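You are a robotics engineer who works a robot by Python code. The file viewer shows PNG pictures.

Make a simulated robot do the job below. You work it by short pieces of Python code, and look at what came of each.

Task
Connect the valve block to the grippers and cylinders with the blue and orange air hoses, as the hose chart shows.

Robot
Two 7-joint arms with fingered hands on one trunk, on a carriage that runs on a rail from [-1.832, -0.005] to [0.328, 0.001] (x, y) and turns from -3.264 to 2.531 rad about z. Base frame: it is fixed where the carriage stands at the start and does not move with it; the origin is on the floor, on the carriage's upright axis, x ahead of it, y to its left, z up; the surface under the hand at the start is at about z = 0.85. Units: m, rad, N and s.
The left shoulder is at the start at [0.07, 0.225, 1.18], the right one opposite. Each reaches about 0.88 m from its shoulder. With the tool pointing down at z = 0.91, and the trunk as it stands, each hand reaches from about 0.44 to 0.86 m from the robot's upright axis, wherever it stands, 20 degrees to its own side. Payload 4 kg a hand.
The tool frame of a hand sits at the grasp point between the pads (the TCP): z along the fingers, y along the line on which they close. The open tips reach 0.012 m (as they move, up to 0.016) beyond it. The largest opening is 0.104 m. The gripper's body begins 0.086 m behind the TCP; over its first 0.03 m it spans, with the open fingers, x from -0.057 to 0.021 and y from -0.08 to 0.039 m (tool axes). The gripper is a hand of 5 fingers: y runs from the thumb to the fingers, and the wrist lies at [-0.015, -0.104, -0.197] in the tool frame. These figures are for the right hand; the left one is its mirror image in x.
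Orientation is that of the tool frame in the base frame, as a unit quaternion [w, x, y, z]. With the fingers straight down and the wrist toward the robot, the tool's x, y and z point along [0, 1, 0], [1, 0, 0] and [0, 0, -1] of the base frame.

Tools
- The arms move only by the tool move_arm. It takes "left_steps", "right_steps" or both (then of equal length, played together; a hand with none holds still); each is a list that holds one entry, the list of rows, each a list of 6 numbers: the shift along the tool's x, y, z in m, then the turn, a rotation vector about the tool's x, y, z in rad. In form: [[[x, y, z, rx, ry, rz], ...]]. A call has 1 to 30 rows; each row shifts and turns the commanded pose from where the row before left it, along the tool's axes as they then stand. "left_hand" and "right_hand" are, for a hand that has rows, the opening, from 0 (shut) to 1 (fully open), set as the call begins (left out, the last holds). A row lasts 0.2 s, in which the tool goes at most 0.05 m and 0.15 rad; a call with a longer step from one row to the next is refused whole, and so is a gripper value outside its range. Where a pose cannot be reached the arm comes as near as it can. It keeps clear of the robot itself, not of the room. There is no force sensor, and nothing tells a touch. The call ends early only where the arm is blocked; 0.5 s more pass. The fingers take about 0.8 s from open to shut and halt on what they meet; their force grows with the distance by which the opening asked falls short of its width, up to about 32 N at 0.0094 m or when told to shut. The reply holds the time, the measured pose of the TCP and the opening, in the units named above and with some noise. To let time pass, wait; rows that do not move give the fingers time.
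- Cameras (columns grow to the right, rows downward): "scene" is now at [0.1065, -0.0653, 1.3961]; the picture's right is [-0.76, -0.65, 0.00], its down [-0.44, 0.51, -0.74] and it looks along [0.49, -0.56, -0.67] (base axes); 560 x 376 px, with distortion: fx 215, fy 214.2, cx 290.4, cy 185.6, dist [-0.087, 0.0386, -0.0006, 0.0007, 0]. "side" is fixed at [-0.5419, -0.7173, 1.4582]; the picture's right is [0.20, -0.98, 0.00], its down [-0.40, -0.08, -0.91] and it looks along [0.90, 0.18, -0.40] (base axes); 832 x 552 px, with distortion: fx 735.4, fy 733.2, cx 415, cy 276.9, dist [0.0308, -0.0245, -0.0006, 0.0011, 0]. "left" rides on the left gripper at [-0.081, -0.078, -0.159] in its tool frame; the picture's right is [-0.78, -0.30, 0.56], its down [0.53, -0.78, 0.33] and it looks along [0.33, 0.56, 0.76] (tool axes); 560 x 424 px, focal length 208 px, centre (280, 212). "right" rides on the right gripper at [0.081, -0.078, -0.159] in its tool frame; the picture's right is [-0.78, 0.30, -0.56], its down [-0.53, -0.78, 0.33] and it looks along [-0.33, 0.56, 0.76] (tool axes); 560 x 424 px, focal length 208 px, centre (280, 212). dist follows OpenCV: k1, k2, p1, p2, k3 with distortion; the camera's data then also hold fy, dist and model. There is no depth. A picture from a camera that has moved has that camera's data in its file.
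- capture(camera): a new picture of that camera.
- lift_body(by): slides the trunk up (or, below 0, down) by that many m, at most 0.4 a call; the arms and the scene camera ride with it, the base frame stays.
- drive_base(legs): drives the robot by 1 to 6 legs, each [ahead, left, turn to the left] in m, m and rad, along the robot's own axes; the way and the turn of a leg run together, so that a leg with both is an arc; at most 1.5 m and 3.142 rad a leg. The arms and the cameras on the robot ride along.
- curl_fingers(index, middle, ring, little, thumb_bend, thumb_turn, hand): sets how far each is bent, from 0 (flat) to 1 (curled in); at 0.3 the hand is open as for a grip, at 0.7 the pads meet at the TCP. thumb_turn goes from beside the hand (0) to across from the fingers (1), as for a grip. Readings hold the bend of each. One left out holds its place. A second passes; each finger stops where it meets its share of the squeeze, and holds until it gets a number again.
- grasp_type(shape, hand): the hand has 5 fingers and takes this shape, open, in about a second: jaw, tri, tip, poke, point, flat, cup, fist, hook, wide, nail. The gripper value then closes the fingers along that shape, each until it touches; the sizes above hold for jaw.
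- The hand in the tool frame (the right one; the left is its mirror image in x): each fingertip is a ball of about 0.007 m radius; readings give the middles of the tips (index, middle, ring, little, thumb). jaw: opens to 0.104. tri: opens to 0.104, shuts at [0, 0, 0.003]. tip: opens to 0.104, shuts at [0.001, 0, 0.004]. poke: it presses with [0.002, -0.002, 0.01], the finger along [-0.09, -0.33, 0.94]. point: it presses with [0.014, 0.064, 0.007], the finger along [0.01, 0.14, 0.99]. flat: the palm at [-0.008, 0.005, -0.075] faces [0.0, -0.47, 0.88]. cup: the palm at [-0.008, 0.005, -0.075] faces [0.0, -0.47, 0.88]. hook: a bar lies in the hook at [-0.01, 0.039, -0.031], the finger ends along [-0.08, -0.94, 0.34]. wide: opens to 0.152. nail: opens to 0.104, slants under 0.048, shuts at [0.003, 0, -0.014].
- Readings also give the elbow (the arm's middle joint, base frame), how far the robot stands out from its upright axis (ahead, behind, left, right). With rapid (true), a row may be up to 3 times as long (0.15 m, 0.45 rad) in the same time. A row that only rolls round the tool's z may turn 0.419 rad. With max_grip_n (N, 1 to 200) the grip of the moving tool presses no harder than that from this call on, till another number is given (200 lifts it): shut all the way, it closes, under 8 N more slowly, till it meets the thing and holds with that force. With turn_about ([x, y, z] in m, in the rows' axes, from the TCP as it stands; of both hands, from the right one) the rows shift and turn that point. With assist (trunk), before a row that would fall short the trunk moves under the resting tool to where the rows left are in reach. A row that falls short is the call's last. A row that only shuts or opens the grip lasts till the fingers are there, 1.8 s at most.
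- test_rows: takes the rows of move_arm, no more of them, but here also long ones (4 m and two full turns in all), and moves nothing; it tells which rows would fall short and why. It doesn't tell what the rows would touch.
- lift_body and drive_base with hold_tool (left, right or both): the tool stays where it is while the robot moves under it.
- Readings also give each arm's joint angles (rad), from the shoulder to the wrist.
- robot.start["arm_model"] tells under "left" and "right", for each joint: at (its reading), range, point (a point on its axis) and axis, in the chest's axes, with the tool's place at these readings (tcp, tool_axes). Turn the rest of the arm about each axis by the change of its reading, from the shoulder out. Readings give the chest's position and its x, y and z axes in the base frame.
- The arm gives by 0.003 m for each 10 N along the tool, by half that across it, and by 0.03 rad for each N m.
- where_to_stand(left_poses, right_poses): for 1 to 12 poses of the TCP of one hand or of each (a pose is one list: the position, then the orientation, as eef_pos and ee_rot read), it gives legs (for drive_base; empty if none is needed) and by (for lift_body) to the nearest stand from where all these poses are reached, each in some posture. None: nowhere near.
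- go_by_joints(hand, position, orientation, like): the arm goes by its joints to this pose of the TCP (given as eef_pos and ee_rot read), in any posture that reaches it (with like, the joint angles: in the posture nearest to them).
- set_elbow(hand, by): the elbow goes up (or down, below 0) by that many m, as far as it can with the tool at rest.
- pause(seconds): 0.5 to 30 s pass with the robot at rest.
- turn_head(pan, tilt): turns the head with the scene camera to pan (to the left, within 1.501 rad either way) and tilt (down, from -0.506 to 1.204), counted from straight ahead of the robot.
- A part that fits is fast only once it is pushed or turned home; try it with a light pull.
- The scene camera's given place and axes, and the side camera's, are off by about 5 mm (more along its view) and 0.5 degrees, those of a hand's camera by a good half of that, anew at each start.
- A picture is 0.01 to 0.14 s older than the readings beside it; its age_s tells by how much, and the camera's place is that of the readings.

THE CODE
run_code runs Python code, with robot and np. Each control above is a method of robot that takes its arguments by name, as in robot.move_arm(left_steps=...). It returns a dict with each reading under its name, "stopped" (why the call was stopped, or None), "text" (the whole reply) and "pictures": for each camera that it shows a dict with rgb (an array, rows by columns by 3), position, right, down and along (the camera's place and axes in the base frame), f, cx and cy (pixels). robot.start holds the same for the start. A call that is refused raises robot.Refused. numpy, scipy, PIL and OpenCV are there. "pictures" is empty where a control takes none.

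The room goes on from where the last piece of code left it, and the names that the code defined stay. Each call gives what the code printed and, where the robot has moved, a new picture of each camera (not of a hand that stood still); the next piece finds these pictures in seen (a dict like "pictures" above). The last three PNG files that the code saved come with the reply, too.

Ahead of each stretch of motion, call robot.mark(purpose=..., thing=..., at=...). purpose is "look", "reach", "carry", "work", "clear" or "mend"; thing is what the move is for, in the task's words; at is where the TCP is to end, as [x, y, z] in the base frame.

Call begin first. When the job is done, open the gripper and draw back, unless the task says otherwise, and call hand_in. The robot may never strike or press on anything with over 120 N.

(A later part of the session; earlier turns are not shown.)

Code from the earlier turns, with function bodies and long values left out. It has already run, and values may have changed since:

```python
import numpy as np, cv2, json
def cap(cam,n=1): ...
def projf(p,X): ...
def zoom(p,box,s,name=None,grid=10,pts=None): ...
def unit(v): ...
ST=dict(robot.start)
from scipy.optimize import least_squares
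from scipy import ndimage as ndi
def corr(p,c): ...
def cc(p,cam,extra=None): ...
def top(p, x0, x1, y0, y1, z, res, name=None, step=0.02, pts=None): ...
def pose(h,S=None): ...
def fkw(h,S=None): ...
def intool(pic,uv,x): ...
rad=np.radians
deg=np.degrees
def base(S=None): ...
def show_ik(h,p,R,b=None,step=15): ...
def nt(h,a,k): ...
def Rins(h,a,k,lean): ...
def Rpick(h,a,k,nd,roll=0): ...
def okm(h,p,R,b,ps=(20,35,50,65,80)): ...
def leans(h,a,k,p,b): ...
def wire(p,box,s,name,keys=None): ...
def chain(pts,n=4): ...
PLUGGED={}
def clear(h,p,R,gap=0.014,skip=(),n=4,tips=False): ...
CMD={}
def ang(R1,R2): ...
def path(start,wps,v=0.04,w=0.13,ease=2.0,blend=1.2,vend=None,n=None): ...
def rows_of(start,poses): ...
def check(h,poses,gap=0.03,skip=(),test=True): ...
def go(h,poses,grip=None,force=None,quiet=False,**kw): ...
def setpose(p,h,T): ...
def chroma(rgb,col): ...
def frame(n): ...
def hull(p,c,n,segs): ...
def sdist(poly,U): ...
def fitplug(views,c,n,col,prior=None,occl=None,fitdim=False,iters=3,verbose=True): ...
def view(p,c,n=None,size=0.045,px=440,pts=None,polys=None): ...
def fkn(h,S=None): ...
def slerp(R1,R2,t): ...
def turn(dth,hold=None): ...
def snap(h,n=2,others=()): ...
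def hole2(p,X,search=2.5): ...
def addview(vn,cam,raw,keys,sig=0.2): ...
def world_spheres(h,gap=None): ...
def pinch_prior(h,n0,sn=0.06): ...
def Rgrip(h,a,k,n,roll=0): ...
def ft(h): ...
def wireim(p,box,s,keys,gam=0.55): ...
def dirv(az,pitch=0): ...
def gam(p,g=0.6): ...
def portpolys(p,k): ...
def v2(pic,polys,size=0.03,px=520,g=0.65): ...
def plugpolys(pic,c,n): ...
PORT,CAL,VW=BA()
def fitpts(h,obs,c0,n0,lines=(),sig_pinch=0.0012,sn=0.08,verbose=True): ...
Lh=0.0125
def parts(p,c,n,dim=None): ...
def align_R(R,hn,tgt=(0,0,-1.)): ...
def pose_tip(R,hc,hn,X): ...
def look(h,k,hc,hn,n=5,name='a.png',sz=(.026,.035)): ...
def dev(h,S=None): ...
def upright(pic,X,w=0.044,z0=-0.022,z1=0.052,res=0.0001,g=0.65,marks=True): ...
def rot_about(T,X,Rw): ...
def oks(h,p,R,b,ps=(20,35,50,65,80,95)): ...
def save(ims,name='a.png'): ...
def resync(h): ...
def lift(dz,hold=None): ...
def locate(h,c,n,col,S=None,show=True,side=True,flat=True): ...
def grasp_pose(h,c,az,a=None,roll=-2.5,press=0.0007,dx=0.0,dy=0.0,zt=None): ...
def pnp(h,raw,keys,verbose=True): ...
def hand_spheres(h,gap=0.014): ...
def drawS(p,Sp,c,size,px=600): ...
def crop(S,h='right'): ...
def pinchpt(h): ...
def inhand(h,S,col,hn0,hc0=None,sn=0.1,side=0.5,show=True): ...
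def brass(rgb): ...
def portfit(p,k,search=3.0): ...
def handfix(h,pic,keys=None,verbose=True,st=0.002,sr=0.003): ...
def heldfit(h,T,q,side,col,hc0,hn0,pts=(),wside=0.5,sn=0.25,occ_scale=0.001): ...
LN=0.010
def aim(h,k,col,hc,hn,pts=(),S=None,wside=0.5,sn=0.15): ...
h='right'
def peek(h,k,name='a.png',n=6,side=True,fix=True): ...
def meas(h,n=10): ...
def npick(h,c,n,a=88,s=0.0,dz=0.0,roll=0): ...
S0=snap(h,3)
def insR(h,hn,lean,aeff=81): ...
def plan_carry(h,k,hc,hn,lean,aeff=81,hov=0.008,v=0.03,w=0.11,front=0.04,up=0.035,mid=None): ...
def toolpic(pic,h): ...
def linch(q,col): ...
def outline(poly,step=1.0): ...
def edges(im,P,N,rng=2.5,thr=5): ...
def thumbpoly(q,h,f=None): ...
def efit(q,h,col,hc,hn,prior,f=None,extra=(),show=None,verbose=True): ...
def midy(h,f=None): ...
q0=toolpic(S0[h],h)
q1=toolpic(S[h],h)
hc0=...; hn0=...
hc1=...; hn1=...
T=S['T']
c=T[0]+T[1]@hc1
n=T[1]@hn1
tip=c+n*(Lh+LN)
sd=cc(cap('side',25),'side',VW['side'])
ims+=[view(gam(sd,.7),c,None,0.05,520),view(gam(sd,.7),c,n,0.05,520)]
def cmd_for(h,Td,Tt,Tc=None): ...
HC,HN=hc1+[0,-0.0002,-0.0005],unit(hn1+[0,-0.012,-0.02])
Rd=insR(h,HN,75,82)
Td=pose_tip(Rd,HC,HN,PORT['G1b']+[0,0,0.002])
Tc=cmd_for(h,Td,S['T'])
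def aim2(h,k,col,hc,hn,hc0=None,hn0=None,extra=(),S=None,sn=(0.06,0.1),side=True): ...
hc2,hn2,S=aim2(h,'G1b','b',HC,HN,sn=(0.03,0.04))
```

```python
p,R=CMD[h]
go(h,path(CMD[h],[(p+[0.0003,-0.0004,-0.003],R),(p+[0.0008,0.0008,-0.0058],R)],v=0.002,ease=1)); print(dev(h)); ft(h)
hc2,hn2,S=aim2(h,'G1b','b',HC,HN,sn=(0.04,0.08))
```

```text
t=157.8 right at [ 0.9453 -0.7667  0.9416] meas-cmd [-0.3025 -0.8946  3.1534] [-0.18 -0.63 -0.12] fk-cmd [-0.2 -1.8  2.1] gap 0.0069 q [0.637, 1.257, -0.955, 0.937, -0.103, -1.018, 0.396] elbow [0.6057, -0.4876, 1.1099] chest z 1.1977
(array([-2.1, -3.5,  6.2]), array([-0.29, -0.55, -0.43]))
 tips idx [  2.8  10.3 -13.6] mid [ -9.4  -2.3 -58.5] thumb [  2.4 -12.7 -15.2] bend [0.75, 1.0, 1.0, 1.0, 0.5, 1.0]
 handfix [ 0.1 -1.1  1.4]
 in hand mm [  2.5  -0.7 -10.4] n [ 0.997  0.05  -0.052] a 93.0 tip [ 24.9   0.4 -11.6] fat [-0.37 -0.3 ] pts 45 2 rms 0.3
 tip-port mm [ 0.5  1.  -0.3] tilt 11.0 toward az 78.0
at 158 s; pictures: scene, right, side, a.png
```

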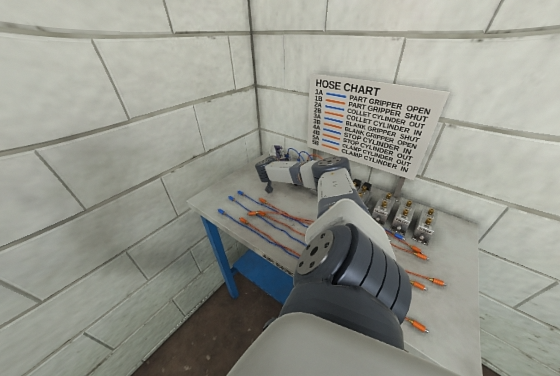

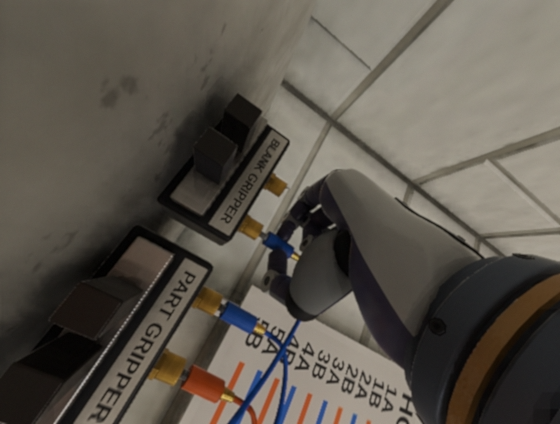

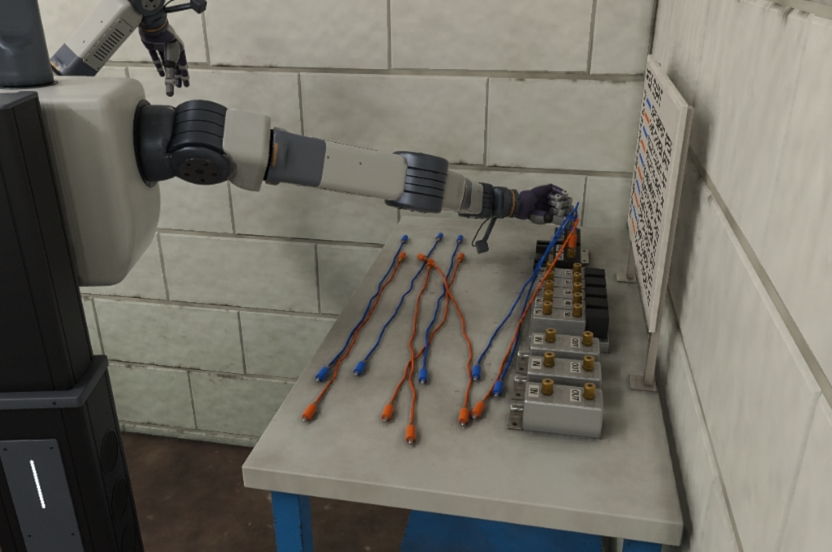

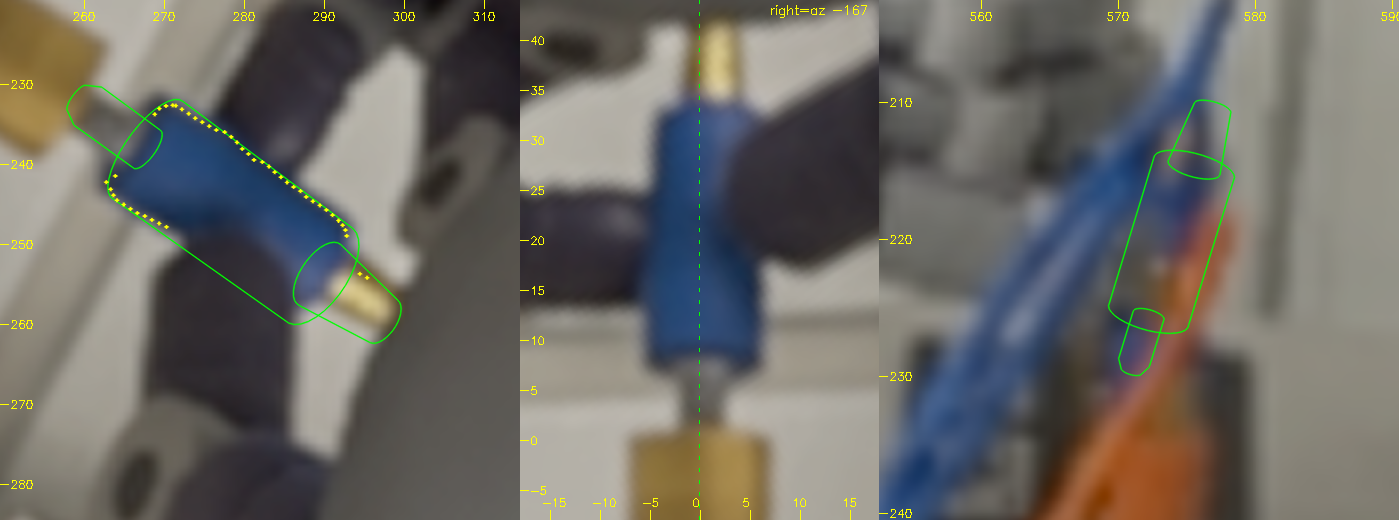

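```python
p,R=CMD[h]
go(h,path(CMD[h],[(p+[0.0009,0.002,-0.0003],R)],v=0.001,ease=1)); print(dev(h)); ft(h)
hc2,hn2,S=aim2(h,'G1b','b',hc2,hn2,sn=(0.04,0.08))
sd=S['side']; print(projf(sd,[PORT['G1b'],PORT['G1b']+[0,0,0.018],PORT['G1b']+[0,0,0.036]]))
```

```text
t=158.9 right at [ 0.9459 -0.7644  0.9399] meas-cmd [-0.6025 -0.5946  1.7534] [-0.18 -0.63 -0.12] fk-cmd [ 0.6 -1.2  1.6] gap 0.0069 q [0.639, 1.253, -0.955, 0.939, -0.105, -1.021, 0.394] elbow [0.6054, -0.4881, 1.1069] chest z 1.1977
(array([-1.3, -2.9,  5.6]), array([-0.26, -0.51, -0.29]))
 tips idx [  2.8  10.3 -13.6] mid [ -9.4  -2.3 -58.5] thumb [  2.4 -12.7 -15.2] bend [0.75, 1.0, 1.0, 1.0, 0.5, 1.0]
 handfix [ 0.2 -1.1  1.2]
 in hand mm [  2.7  -0.4 -10. ] n [ 0.996 -0.052 -0.077] a 94.4 tip [ 25.1  -1.6 -11.7] fat [-0.51 -0.92] pts 44 4 rms 0.15
 tip-port mm [-0.4  3.6 -0.8] tilt 14.1 toward az 103.0
[[571.3621 229.8165]
 [572.1073 221.7486]
 [572.861  213.6017]]
at 159 s; pictures: scene, side, a.png
```

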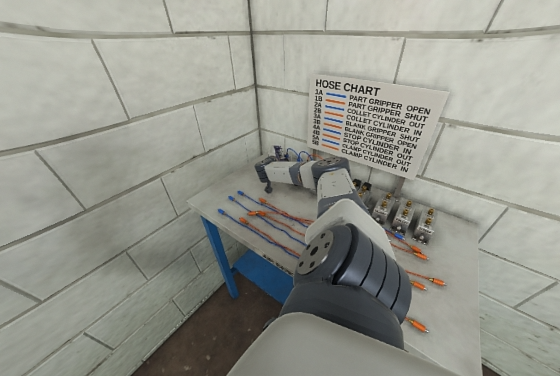

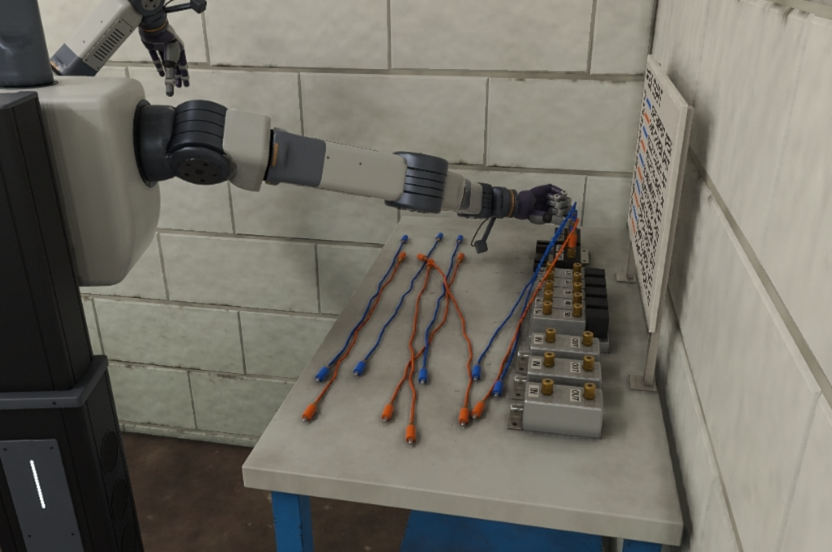

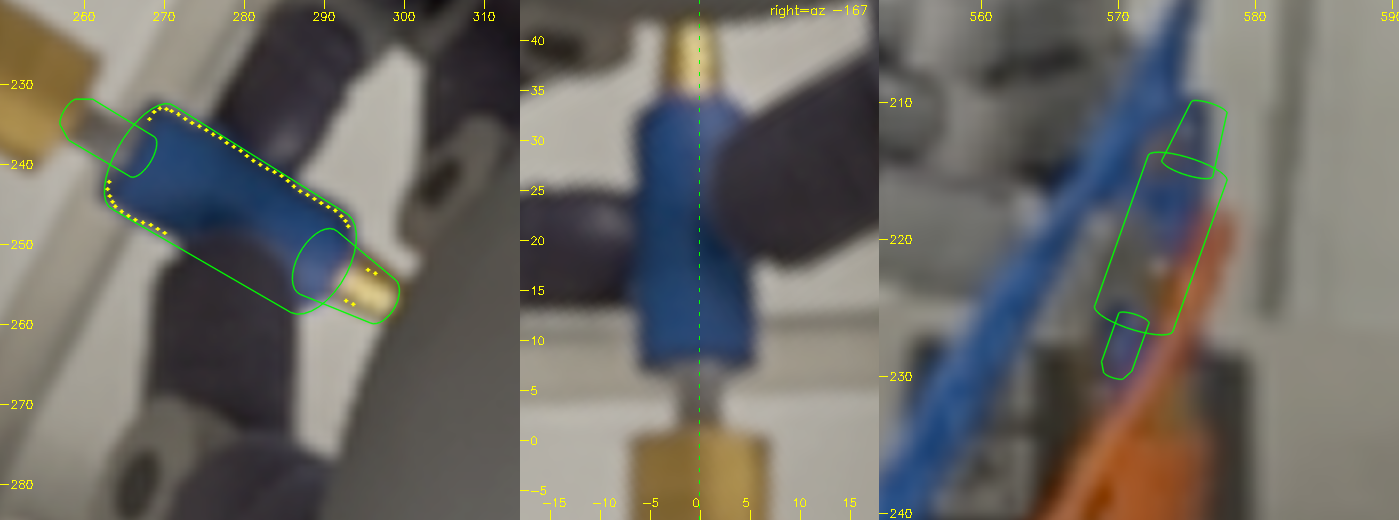

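```python
p,R=CMD[h]
go(h,path(CMD[h],[(p+[-0.0005,-0.0002,-0.004],R)],v=0.0015,ease=1),grip=0,force=14); print(dev(h)); ft(h)
hc2,hn2,S=aim2(h,'G1b','b',hc2,hn2,sn=(0.04,0.08))
```

```text
t=160.2 right at [ 0.9455 -0.7646  0.9392] meas-cmd [-0.5025 -0.5946  5.0534] [-0.28 -0.5  -0.11] fk-cmd [-0.2 -0.6  3.3] gap 0.0062 q [0.637, 1.246, -0.953, 0.93, -0.108, -1.018, 0.398] elbow [0.6077, -0.4899, 1.1091] chest z 1.1981
(array([-0.7, -2.6,  6.3]), array([-0.12, -0.55, -0.37]))
 tips idx [  2.3   9.6 -13.2] mid [ -9.4  -2.3 -58.5] thumb [  1.6 -11.8 -14.7] bend [0.75, 1.0, 1.0, 1.0, 0.5, 1.0]
 handfix [ 0.6 -0.6  3.6]
 in hand mm [ 2.1 -0.2 -9.3] n [ 0.988 -0.081 -0.133] a 97.6 tip [ 24.3  -2.  -12.3] fat [-0.47 -0.8 ] pts 43 3 rms 0.2
 tip-port mm [-0.7  4.5 -1.6] tilt 17.6 toward az 103.0
at 160 s; pictures: scene, side, a.png
```

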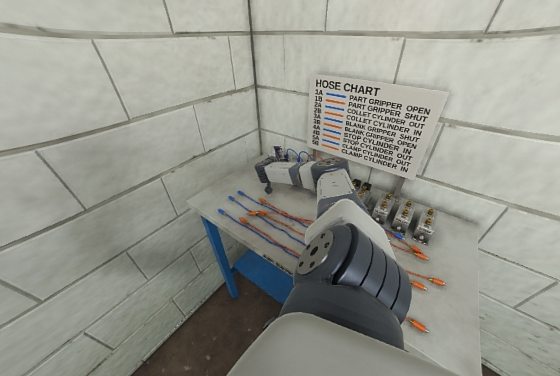

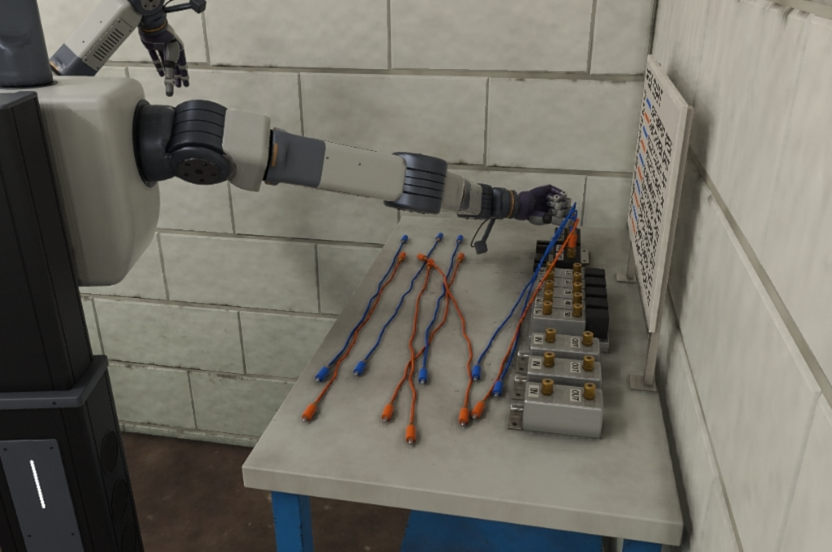

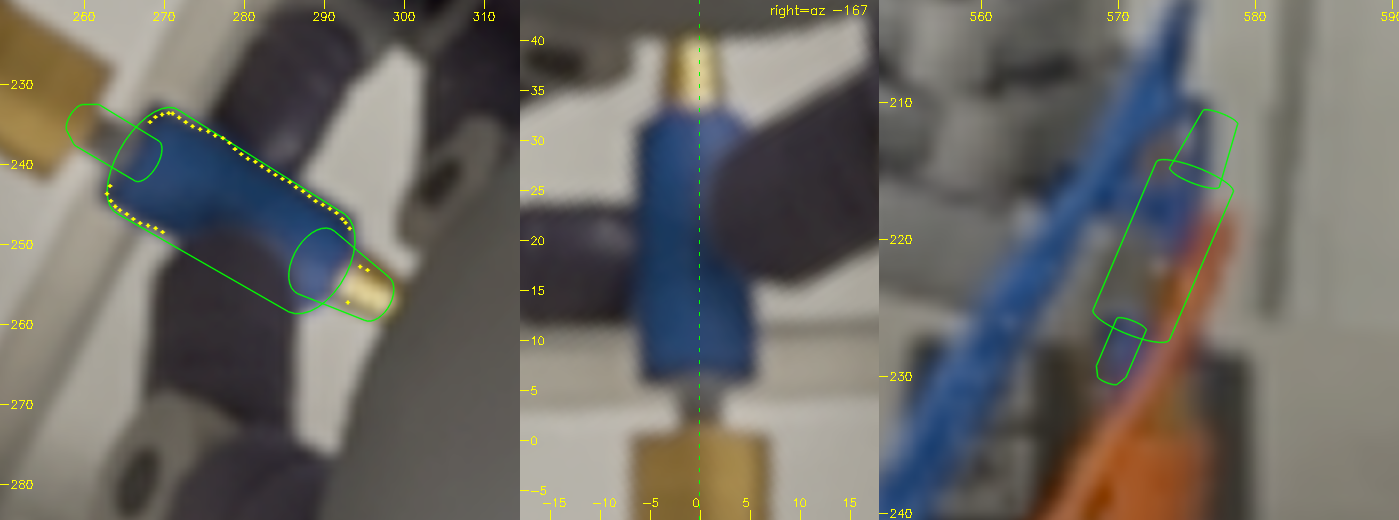

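```python
imA=upright(S['q'],PORT['G1b'],w=0.036,z0=-0.008,z1=0.044)
p,R=CMD[h]
go(h,path(CMD[h],[(p+[0,0,0.0074],R)],v=0.004,ease=1)); print(dev(h)); ft(h)
S=peek(h,'G1b',side=False)
save([imA,upright(S['q'],PORT['G1b'],w=0.036,z0=-0.008,z1=0.044),upright(S['q'],PORT['G2a'],w=0.036,z0=-0.008,z1=0.044),upright(S['q'],PORT['G2b'],w=0.036,z0=-0.008,z1=0.044)])
```

```text
t=161.0 right at [ 0.9461 -0.7649  0.9399] meas-cmd [ 0.0975 -0.8946 -1.6466] [-0.14 -0.3   0.01] fk-cmd [ 0.4 -0.4 -1.6] gap 0.006 q [0.635, 1.258, -0.951, 0.949, -0.099, -1.025, 0.389] elbow [0.6055, -0.491, 1.1072] chest z 1.1983
(array([-1.4, -1.9,  3. ]), array([-0.11, -0.38, -0.28]))
 tips idx [  4.4   8.7 -14. ] mid [ -9.4  -2.3 -58.5] thumb [  2.7 -12.3 -15.4] bend [0.75, 1.0, 1.0, 1.0, 0.5, 1.0]
handfix [ 0.8 -0.6 -1.8] [-0.   -0.04 -0.  ] [('G1a', [0.3, 0.3]), ('G1b', [-0.4, -0.4])]
at 161 s; pictures: scene, side, a.png
```

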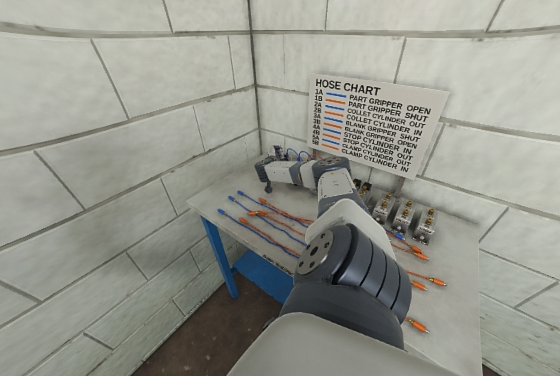

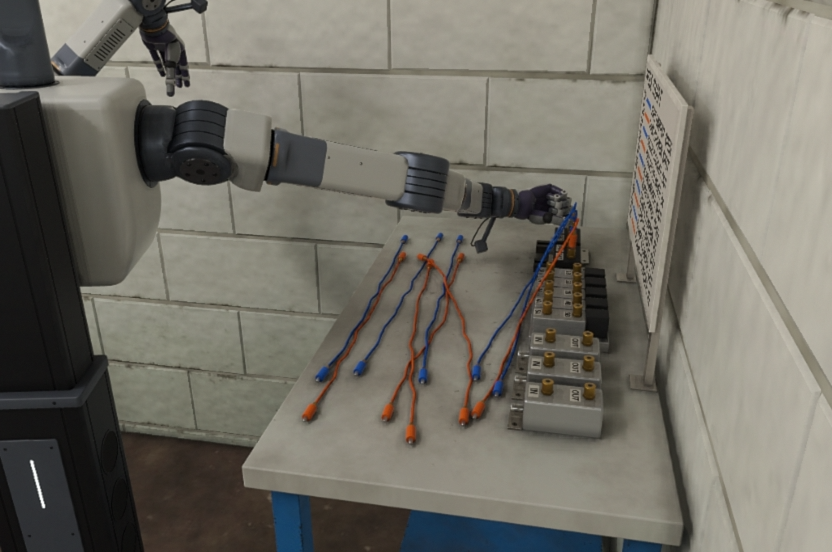

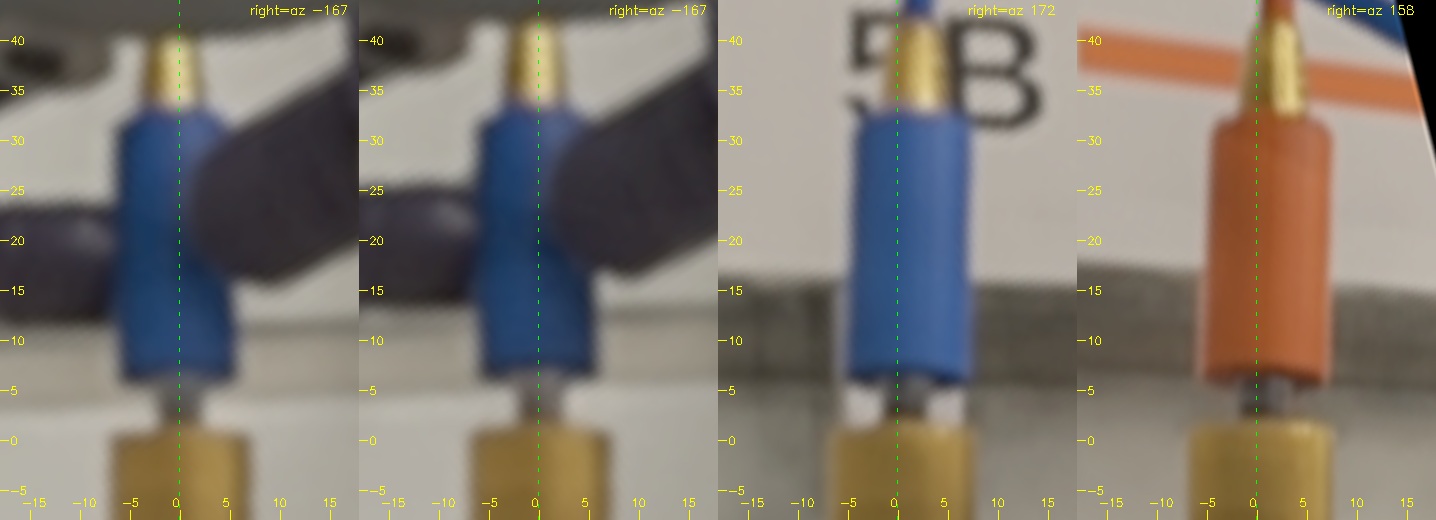

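```python
p,R=CMD[h]
go(h,[(p+[0,0,0.001],R)]); print(dev(h))
S=peek(h,'G1b',side=False)
sd=cc(cap('side',16),'side',VW['side']); sc=cc(cap('scene',8),'scene')
save([S['ims'][0],top(gam(sd,.8),0.78,1.06,-0.58,-0.36,0.853,0.0004),top(gam(sc,.8),0.78,1.06,-0.58,-0.36,0.853,0.0006)])
```

```text
t=161.3 right at [ 0.9461 -0.765   0.9404] meas-cmd [ 0.0975 -0.9946 -2.1466] [-0.15 -0.4  -0.11] fk-cmd [ 0.3 -0.7 -2.1] gap 0.006 q [0.635, 1.258, -0.951, 0.948, -0.101, -1.025, 0.389] elbow [0.6055, -0.491, 1.1072] chest z 1.1984
(array([-1.6, -2.3,  2.4]), array([-0.24, -0.36, -0.29]))
handfix [ 1.1 -1.4 -2.6] [-0.01 -0.15  0.02] [('G1a', [0.5, 0.4]), ('G1b', [-0.1, -0.1]), ('G2a', [-0.5, -0.4])]
at 161 s; pictures: scene, side, a.png
```

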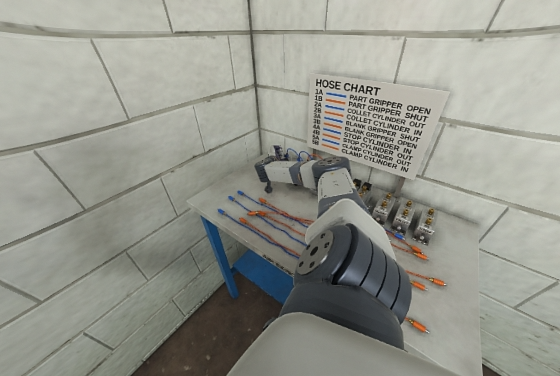

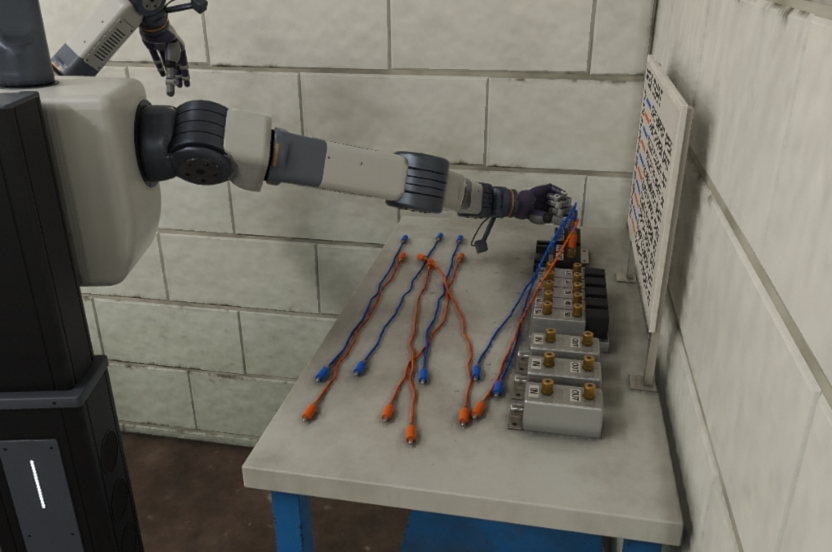

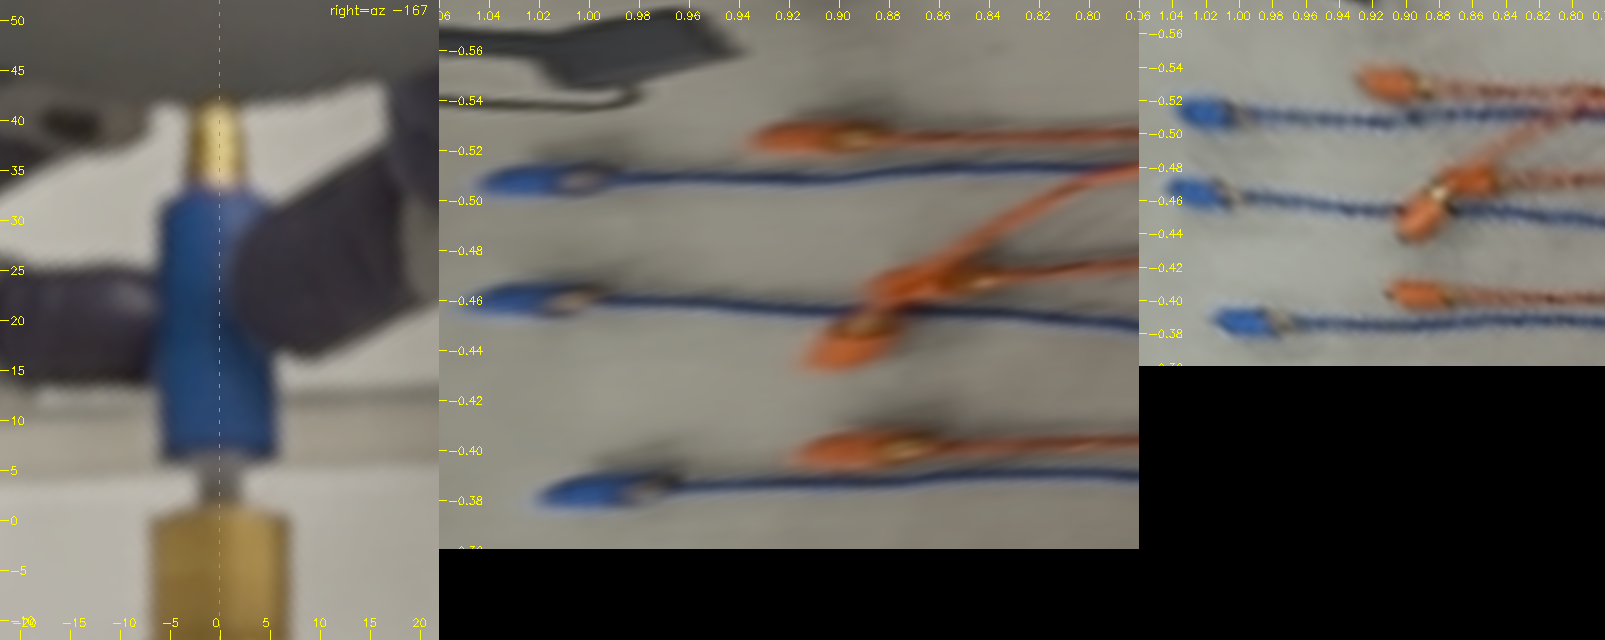

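```python
PLUGGED['G1b']='b'
hn=nt('right',rad(90),-1); hc=np.array([0.004,-0.001,-0.012])
for th in (0.24,0.32,0.40,0.5):
  for z in (1.16,1.2,1.24):
    b=[0.328,0.001,th,z]
    o=[len(oks('right',*pose_tip(insR('right',hn,l),hc,hn,PORT['G1a']+[0,0,dz]),b)) for l in (55,60,65) for dz in(-0.005,0.03)]
    print(th,z,'G1a',o,'pick',len(oks('right',*npick('right',[0.887,-0.443,0.856],dirv(38)),b)))
print('cyl by right')
for th in (-0.9,-0.6,-0.4,-0.2,0.0):
  for z in (1.2,1.26):
    b=[0.328,0.001,th,z]
    print(th,z,[leans('right',rad(81),-1,PORT[k],b) for k in('C1o','C2i','C3o','C3i')],[len(oks('right',*npick('right',[x,y,0.856],dirv(az)),b)) for x,y,az in((0.88,-0.42,45),(0.9,-0.52,20),(1.0,-0.5,30),(1.0,-0.45,35),(0.95,-0.42,40),(1.02,-0.5,10))])
```

```text
0.24 1.16 G1a [0, 0, 0, 0, 6, 6] pick 9
0.24 1.2 G1a [0, 0, 0, 0, 0, 7] pick 9
0.24 1.24 G1a [0, 0, 0, 0, 0, 0] pick 8
0.32 1.16 G1a [0, 0, 0, 6, 6, 6] pick 11
0.32 1.2 G1a [0, 0, 0, 0, 0, 6] pick 9
0.32 1.24 G1a [0, 0, 0, 0, 0, 0] pick 8
0.4 1.16 G1a [0, 0, 6, 6, 6, 6] pick 12
0.4 1.2 G1a [0, 0, 0, 7, 8, 6] pick 11
0.4 1.24 G1a [0, 0, 0, 0, 0, 8] pick 8
0.5 1.16 G1a [0, 6, 6, 6, 6, 6] pick 14
0.5 1.2 G1a [0, 0, 0, 6, 7, 6] pick 13
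0.5 1.24 G1a [0, 0, 0, 0, 0, 8] pick 9
cyl by right
-0.9 1.2 ['20..140', '0..150', '0..130', '10..140'] [6, 0, 0, 0, 0, 0]
-0.9 1.26 ['30..120', '0..130', '0..120', '-10..130'] [0, 0, 0, 0, 0, 0]
-0.6 1.2 ['0..140', '10..150', '0..140', '10..150'] [9, 9, 0, 0, 9, 0]
-0.6 1.26 ['10..130', '10..130', '-10..120', '0..130'] [9, 0, 0, 0, 0, 0]
-0.4 1.2 ['-10..140', '10..150', '-10..130', '10..140'] [9, 9, 0, 9, 9, 0]
-0.4 1.26 ['0..130', '10..130', '-20..120', '0..160'] [9, 9, 0, 0, 9, 0]
-0.2 1.2 ['0..140', '10..150', '-10..130', '0..140'] [9, 9, 9, 9, 9, 0]
-0.2 1.26 ['-10..120', '0..170', '-20..150', '0..160'] [8, 8, 9, 9, 8, 0]
0.0 1.2 ['0..140', '0..140', '-20..150', '-10..130'] [9, 9, 9, 9, 9, 9]
0.0 1.26 ['-10..150', '0..160', '-30..100', '-10..110'] [8, 8, 9, 9, 8, 9]
at 161 s; pictures: none, as the robot has not moved
```

```python
def plan_leave(h,lean,Th,relax=0.0022,out=0.03,v=0.035,w=0.14,mid=None):
    p,R=CMD[h]; p0=p-[0,0,relax]; u=dirv(lean)
    A=(p0+out*u+[0,0,0.002],R,0.02); B=(p0+(out+0.045)*u+[0,0,0.022],slerp(R,Th[1],0.15))
    m=Th[0]+0.3*(B[0]-Th[0]); m[2]=max(Th[0][2]+0.04,0.3*B[0][2]+0.7*Th[0][2]); M=(m if mid is None else np.array(mid),slerp(R,Th[1],0.8))
    return (p0,R),path((p0,R),[A,B,M,Th],v=v,w=w)
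def leave(h,T0,P,what,nxt,at,g=0.22):
    robot.mark(purpose='clear',thing=what,at=[float(x) for x in P[2][0].round(3)])
    go(h,[T0],quiet=True); go(h,[T0,T0],grip=g,quiet=True)
    robot.mark(purpose='reach',thing=nxt,at=[float(x) for x in np.round(at,3)])
    go(h,P)
c=np.array([0.887,-0.443,0.856]); n=dirv(38)
Th=npick(h,c,n,88,s=0.012,dz=0.028+0.04)
T0,P=plan_leave(h,75,Th,relax=0.0028); check(h,P,0.022,skip=('G1b',))
leave(h,T0,P,'blue hose plug in BLANK GRIPPER SHUT port','orange hose plug for BLANK GRIPPER OPEN',c-[0,0,0.014])
turn(0.16,hold='right'); resync(h); lift(-0.042)
S=snap(h,4)
c,n=locate(h,c,n,'o',S,flat=False)
save([top(gam(S[h],.75),0.82,0.96,-0.50,-0.38,0.853,0.0002)],'b.png')
```

```text
16 rows; clearance [((0.0108, 'G1a', 'index'), 0), ((0.0159, 'G1a', 'index'), 1), ((0.0335, 'table', 'cam'), 2)]
every row is in reach
right fingertips at the last pose, as now bent (base frame): [[0.904, -0.443, 0.923], [0.886, -0.443, 0.968], [0.872, -0.451, 0.973], [0.861, -0.458, 0.978], [0.89, -0.426, 0.924]]
t=167.4 right at [ 0.8947 -0.4386  0.9094] meas-cmd [-0.2494 -1.1762 -0.3109] [-0.02 -0.19 -0.19] fk-cmd [ 0.5 -0.3 -1. ] gap 0.0236 q [0.407, 1.583, -0.71, 1.92, 0.798, -1.278, 1.723] elbow [0.5504, -0.5261, 1.1981] chest z 1.2002
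base [0.3265, -0.0001, 0.402] [0.3279 0.0009 0.4047 1.2002]
left meas-cmd [ 0.7 -0.  -4. ] [ 0.03 -0.15  0.14] fk-cmd [ 0.1  0.2 -0.2]
right meas-cmd [ 0.4 -2.1 -1. ] [-0.05 -0.44 -0.45] fk-cmd [ 0.1 -2.3  1.3]
resync right [ 0.2 -2.2 -0.4] [-0.03 -0.39 -0.41]
chest [0.3276, 0.001, 1.16] [0.328, 0.001, np.float64(0.40333427867390786), 1.1602]
plug [ 0.8838 -0.4474  0.8574] [ 0.8607  0.4624 -0.2129] az 28.2 sd mm [0.29 0.56 0.72] deg [2.4 4.3] rms 0.1
at 171 s; pictures: scene, right, left, side, a.png, b.png
```

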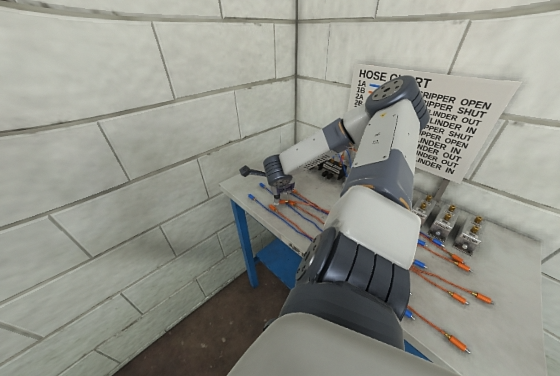

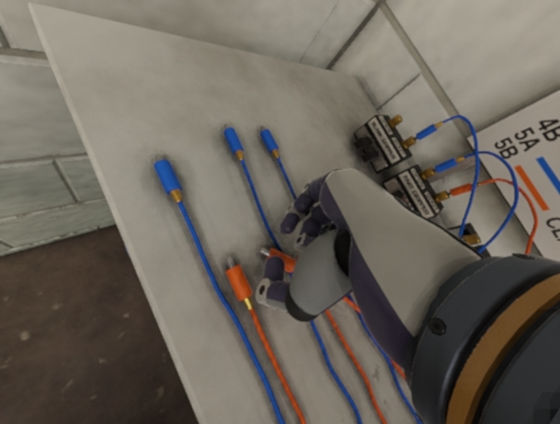

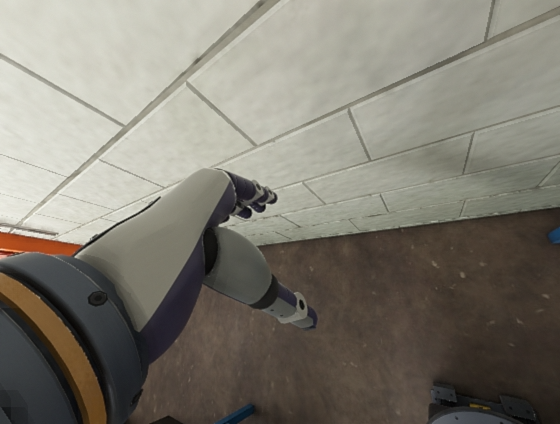

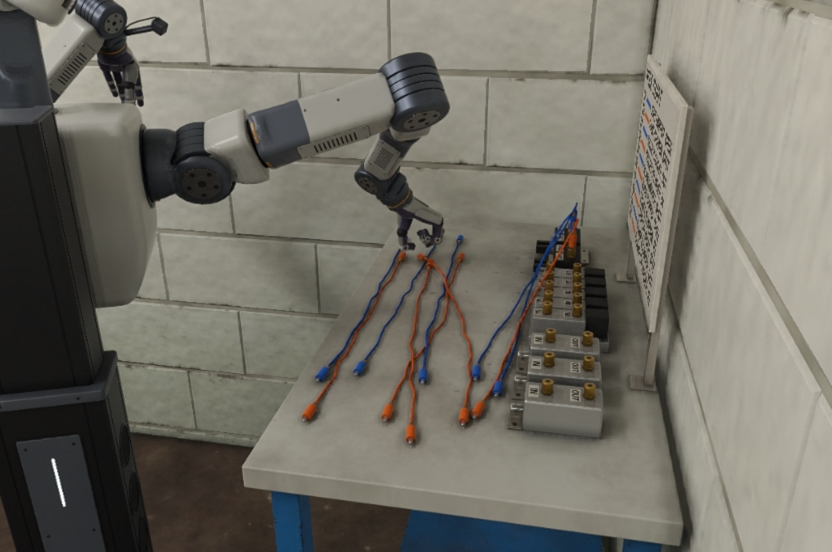

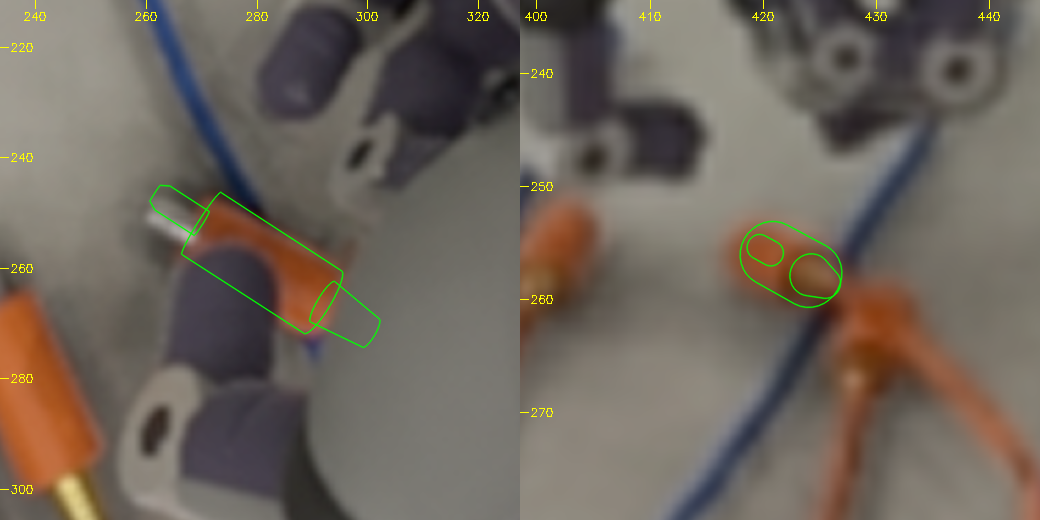

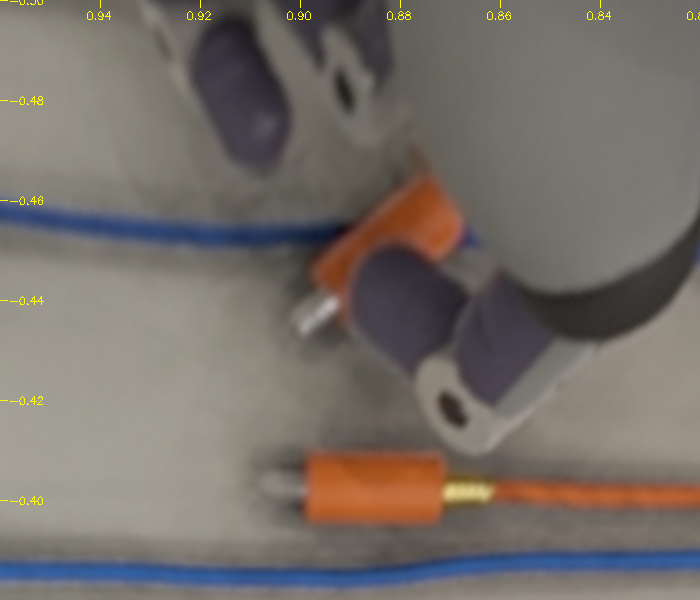

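```python
def wfit(h,S,col,c,n,prior,extra=(),ims=None):
    p,R=CMD[h]
    hc,hn=efit(toolpic(S[h],h),h,col,R.T@(c-p),R.T@n,lambda a,b:prior(p+R@a,R@b),extra=extra,show=ims,verbose=False)
    c,n=p+R@hc,R@hn; print('plug',c,'az',deg(np.arctan2(n[1],n[0])).round(1),'pitch',deg(np.arcsin(n[2])).round(1)); return c,n
ims=[]
c,n=wfit(h,S,'o',np.array([0.884,-0.447,0.857]),dirv(38,-12),lambda c,n:[(c[2]+n[2]*Lh-0.8541)/0.0007,(n[2]+0.2)/0.06],extra=[(Lh+LN-0.0003,(260.6,250.3),0.5)],ims=ims)
sd=cc(cap('side',12),'side',VW['side'])
save(ims+[view(gam(sd,.75),c,n,0.04,520)])
```

```text
plug [ 0.8833 -0.4477  0.8554] az 35.8 pitch -6.3
at 171 s; pictures: a.png
```

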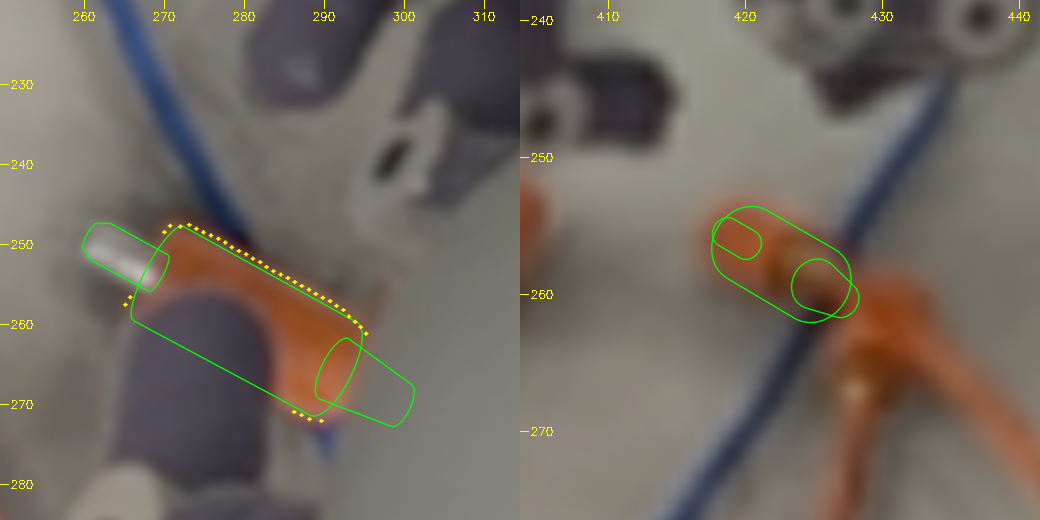

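```python
c=np.array([0.8838,-0.4470,0.857]); n=dirv(37,-12)
Tg=npick(h,c,n,89,s=-0.003,dz=0.0005); Tu=npick(h,c,n,89,s=-0.003,dz=0.015)
go(h,path(CMD[h],[Tu,(Tg[0],Tg[1],0.008)],v=0.015,ease=1))
S0=snap(h,3); save([crop(S0,h),view(gam(S0['side']),c,None,0.05,520)])
```

```text
t=172.0 right at [ 0.8804 -0.4503  0.8433] meas-cmd [0.7329 0.4404 0.0467] [ 0.12 -0.29  0.2 ] fk-cmd [1.3 0.5 1.5] gap 0.0236 q [0.344, 1.908, -1.037, 1.977, 0.806, -0.942, 2.028] elbow [0.5857, -0.4883, 1.2541] chest z 1.16
at 172 s; pictures: scene, right, side, a.png
```

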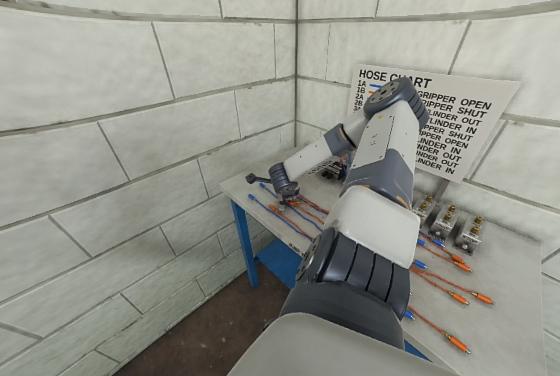

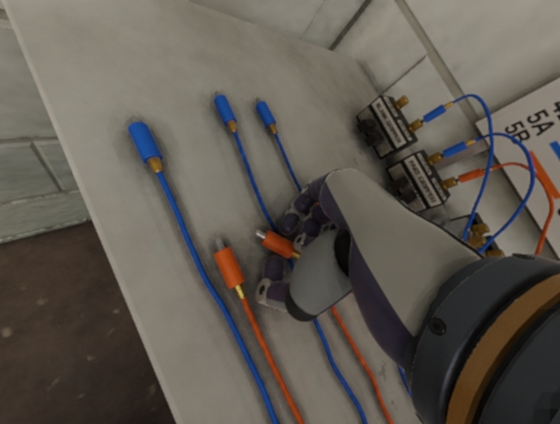

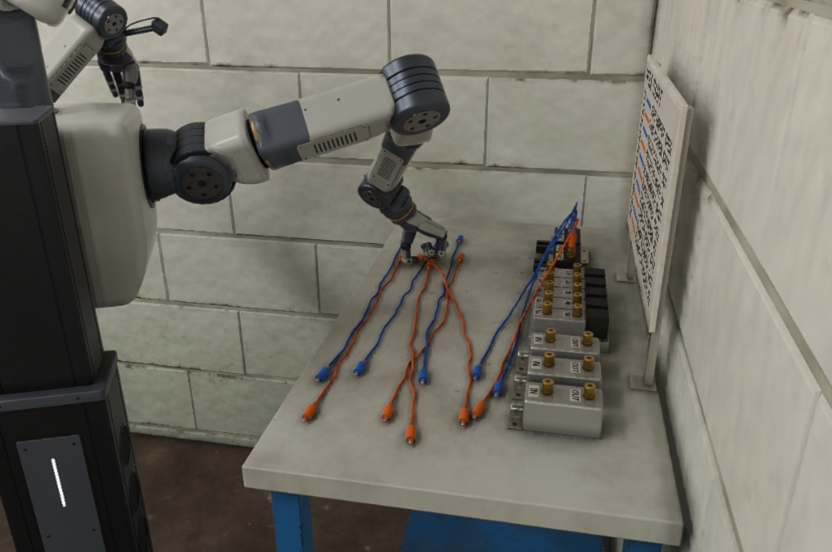

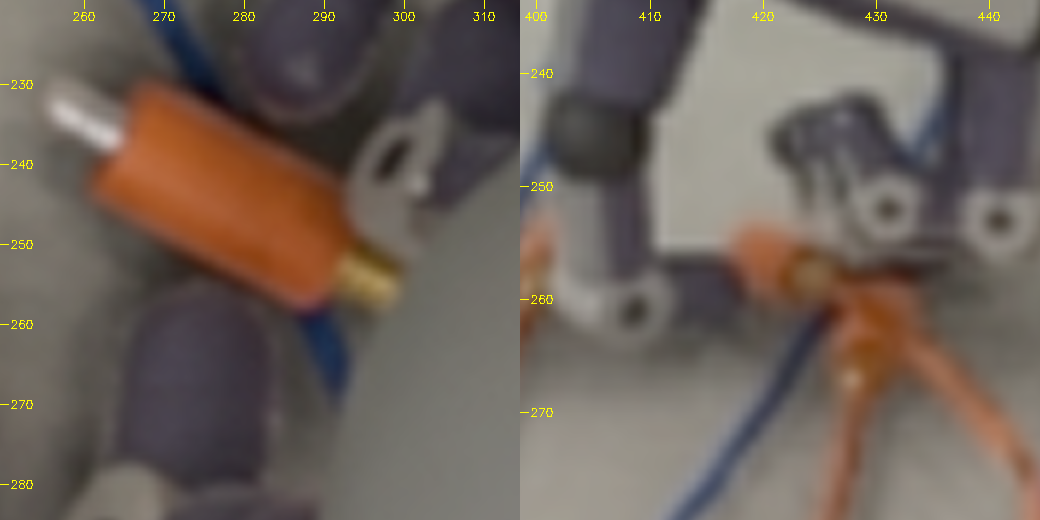

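```python
T=CMD[h]
go(h,[T,T,T,T],grip=0,force=8); ft(h)
S0=snap(h,4); f0=np.array(ST[h+'_fingertips'])
robot.mark(purpose='carry',thing='orange hose plug to BLANK GRIPPER OPEN port',at=[0.985,-0.768,0.947])
go(h,[(T[0]+[0,0,z],T[1]) for z in(0.005,0.013,0.022)]); ft(h)
S=snap(h,4); ims=[]
hc0,hn0=efit(toolpic(S0[h],h),h,'o',[0.006,-0.001,-0.014],nt(h,rad(78),-1),lambda c,n:[(c[2]+0.0138)/0.0012,(n[2]-np.cos(rad(78)))/0.05,(c[1]-midy(h,f0))/0.0008],f=f0,show=ims)
HC,HN=efit(toolpic(S[h],h),h,'o',hc0,hn0,lambda c,n:[(c[1]-hc0[1])/0.0005,(n[1]-hn0[1])/0.03,(c[2]-hc0[2])/0.0015,(n[2]-hn0[2])/0.08],show=ims)
save(ims+[view(gam(S['side']),CMD[h][0]+CMD[h][1]@HC,CMD[h][1]@HN,0.05,520)])
```

```text
t=173.8 right at [ 0.8804 -0.4502  0.8432] meas-cmd [ 0.7329  0.5404 -0.0533] [ 0.12 -0.29  0.2 ] fk-cmd [1.5 0.5 1.4] gap 0.0079 q [0.344, 1.908, -1.037, 1.977, 0.805, -0.942, 2.028] elbow [0.5857, -0.4883, 1.2541] chest z 1.1599
 tips idx [  4.2  10.  -14.2] mid [ -8.4  -3.6 -55.6] thumb [  2.7 -12.3 -15.7] bend [0.75, 0.98, 1.0, 1.0, 0.5, 1.0]
t=174.8 right at [ 0.8805 -0.4494  0.8647] meas-cmd [ 0.8329  1.3404 -0.5533] [ 0.12 -0.29  0.2 ] fk-cmd [1.3 1.8 1.2] gap 0.0073 q [0.358, 1.955, -1.012, 2.002, 0.862, -0.949, 1.988] elbow [0.5805, -0.4863, 1.2682] chest z 1.1599
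 tips idx [  4.2  10.  -14.2] mid [ -8.   -3.6 -58.1] thumb [  2.7 -12.3 -15.7] bend [0.75, 1.0, 1.0, 1.0, 0.5, 1.0]
 in hand mm [  6.3  -0.3 -15. ] n [0.98  0.014 0.2  ] a 78.5 tip [ 28.4  -0.  -10.5] fat [ 0.39 -0.22] pts 51 4 rms 0.23
 in hand mm [  6.1  -0.2 -14.2] n [ 0.989 -0.005  0.146] a 81.6 tip [ 28.4  -0.3 -10.9] fat [ 0.34 -0.68] pts 50 4 rms 0.33
at 175 s; pictures: scene, right, side, a.png
```

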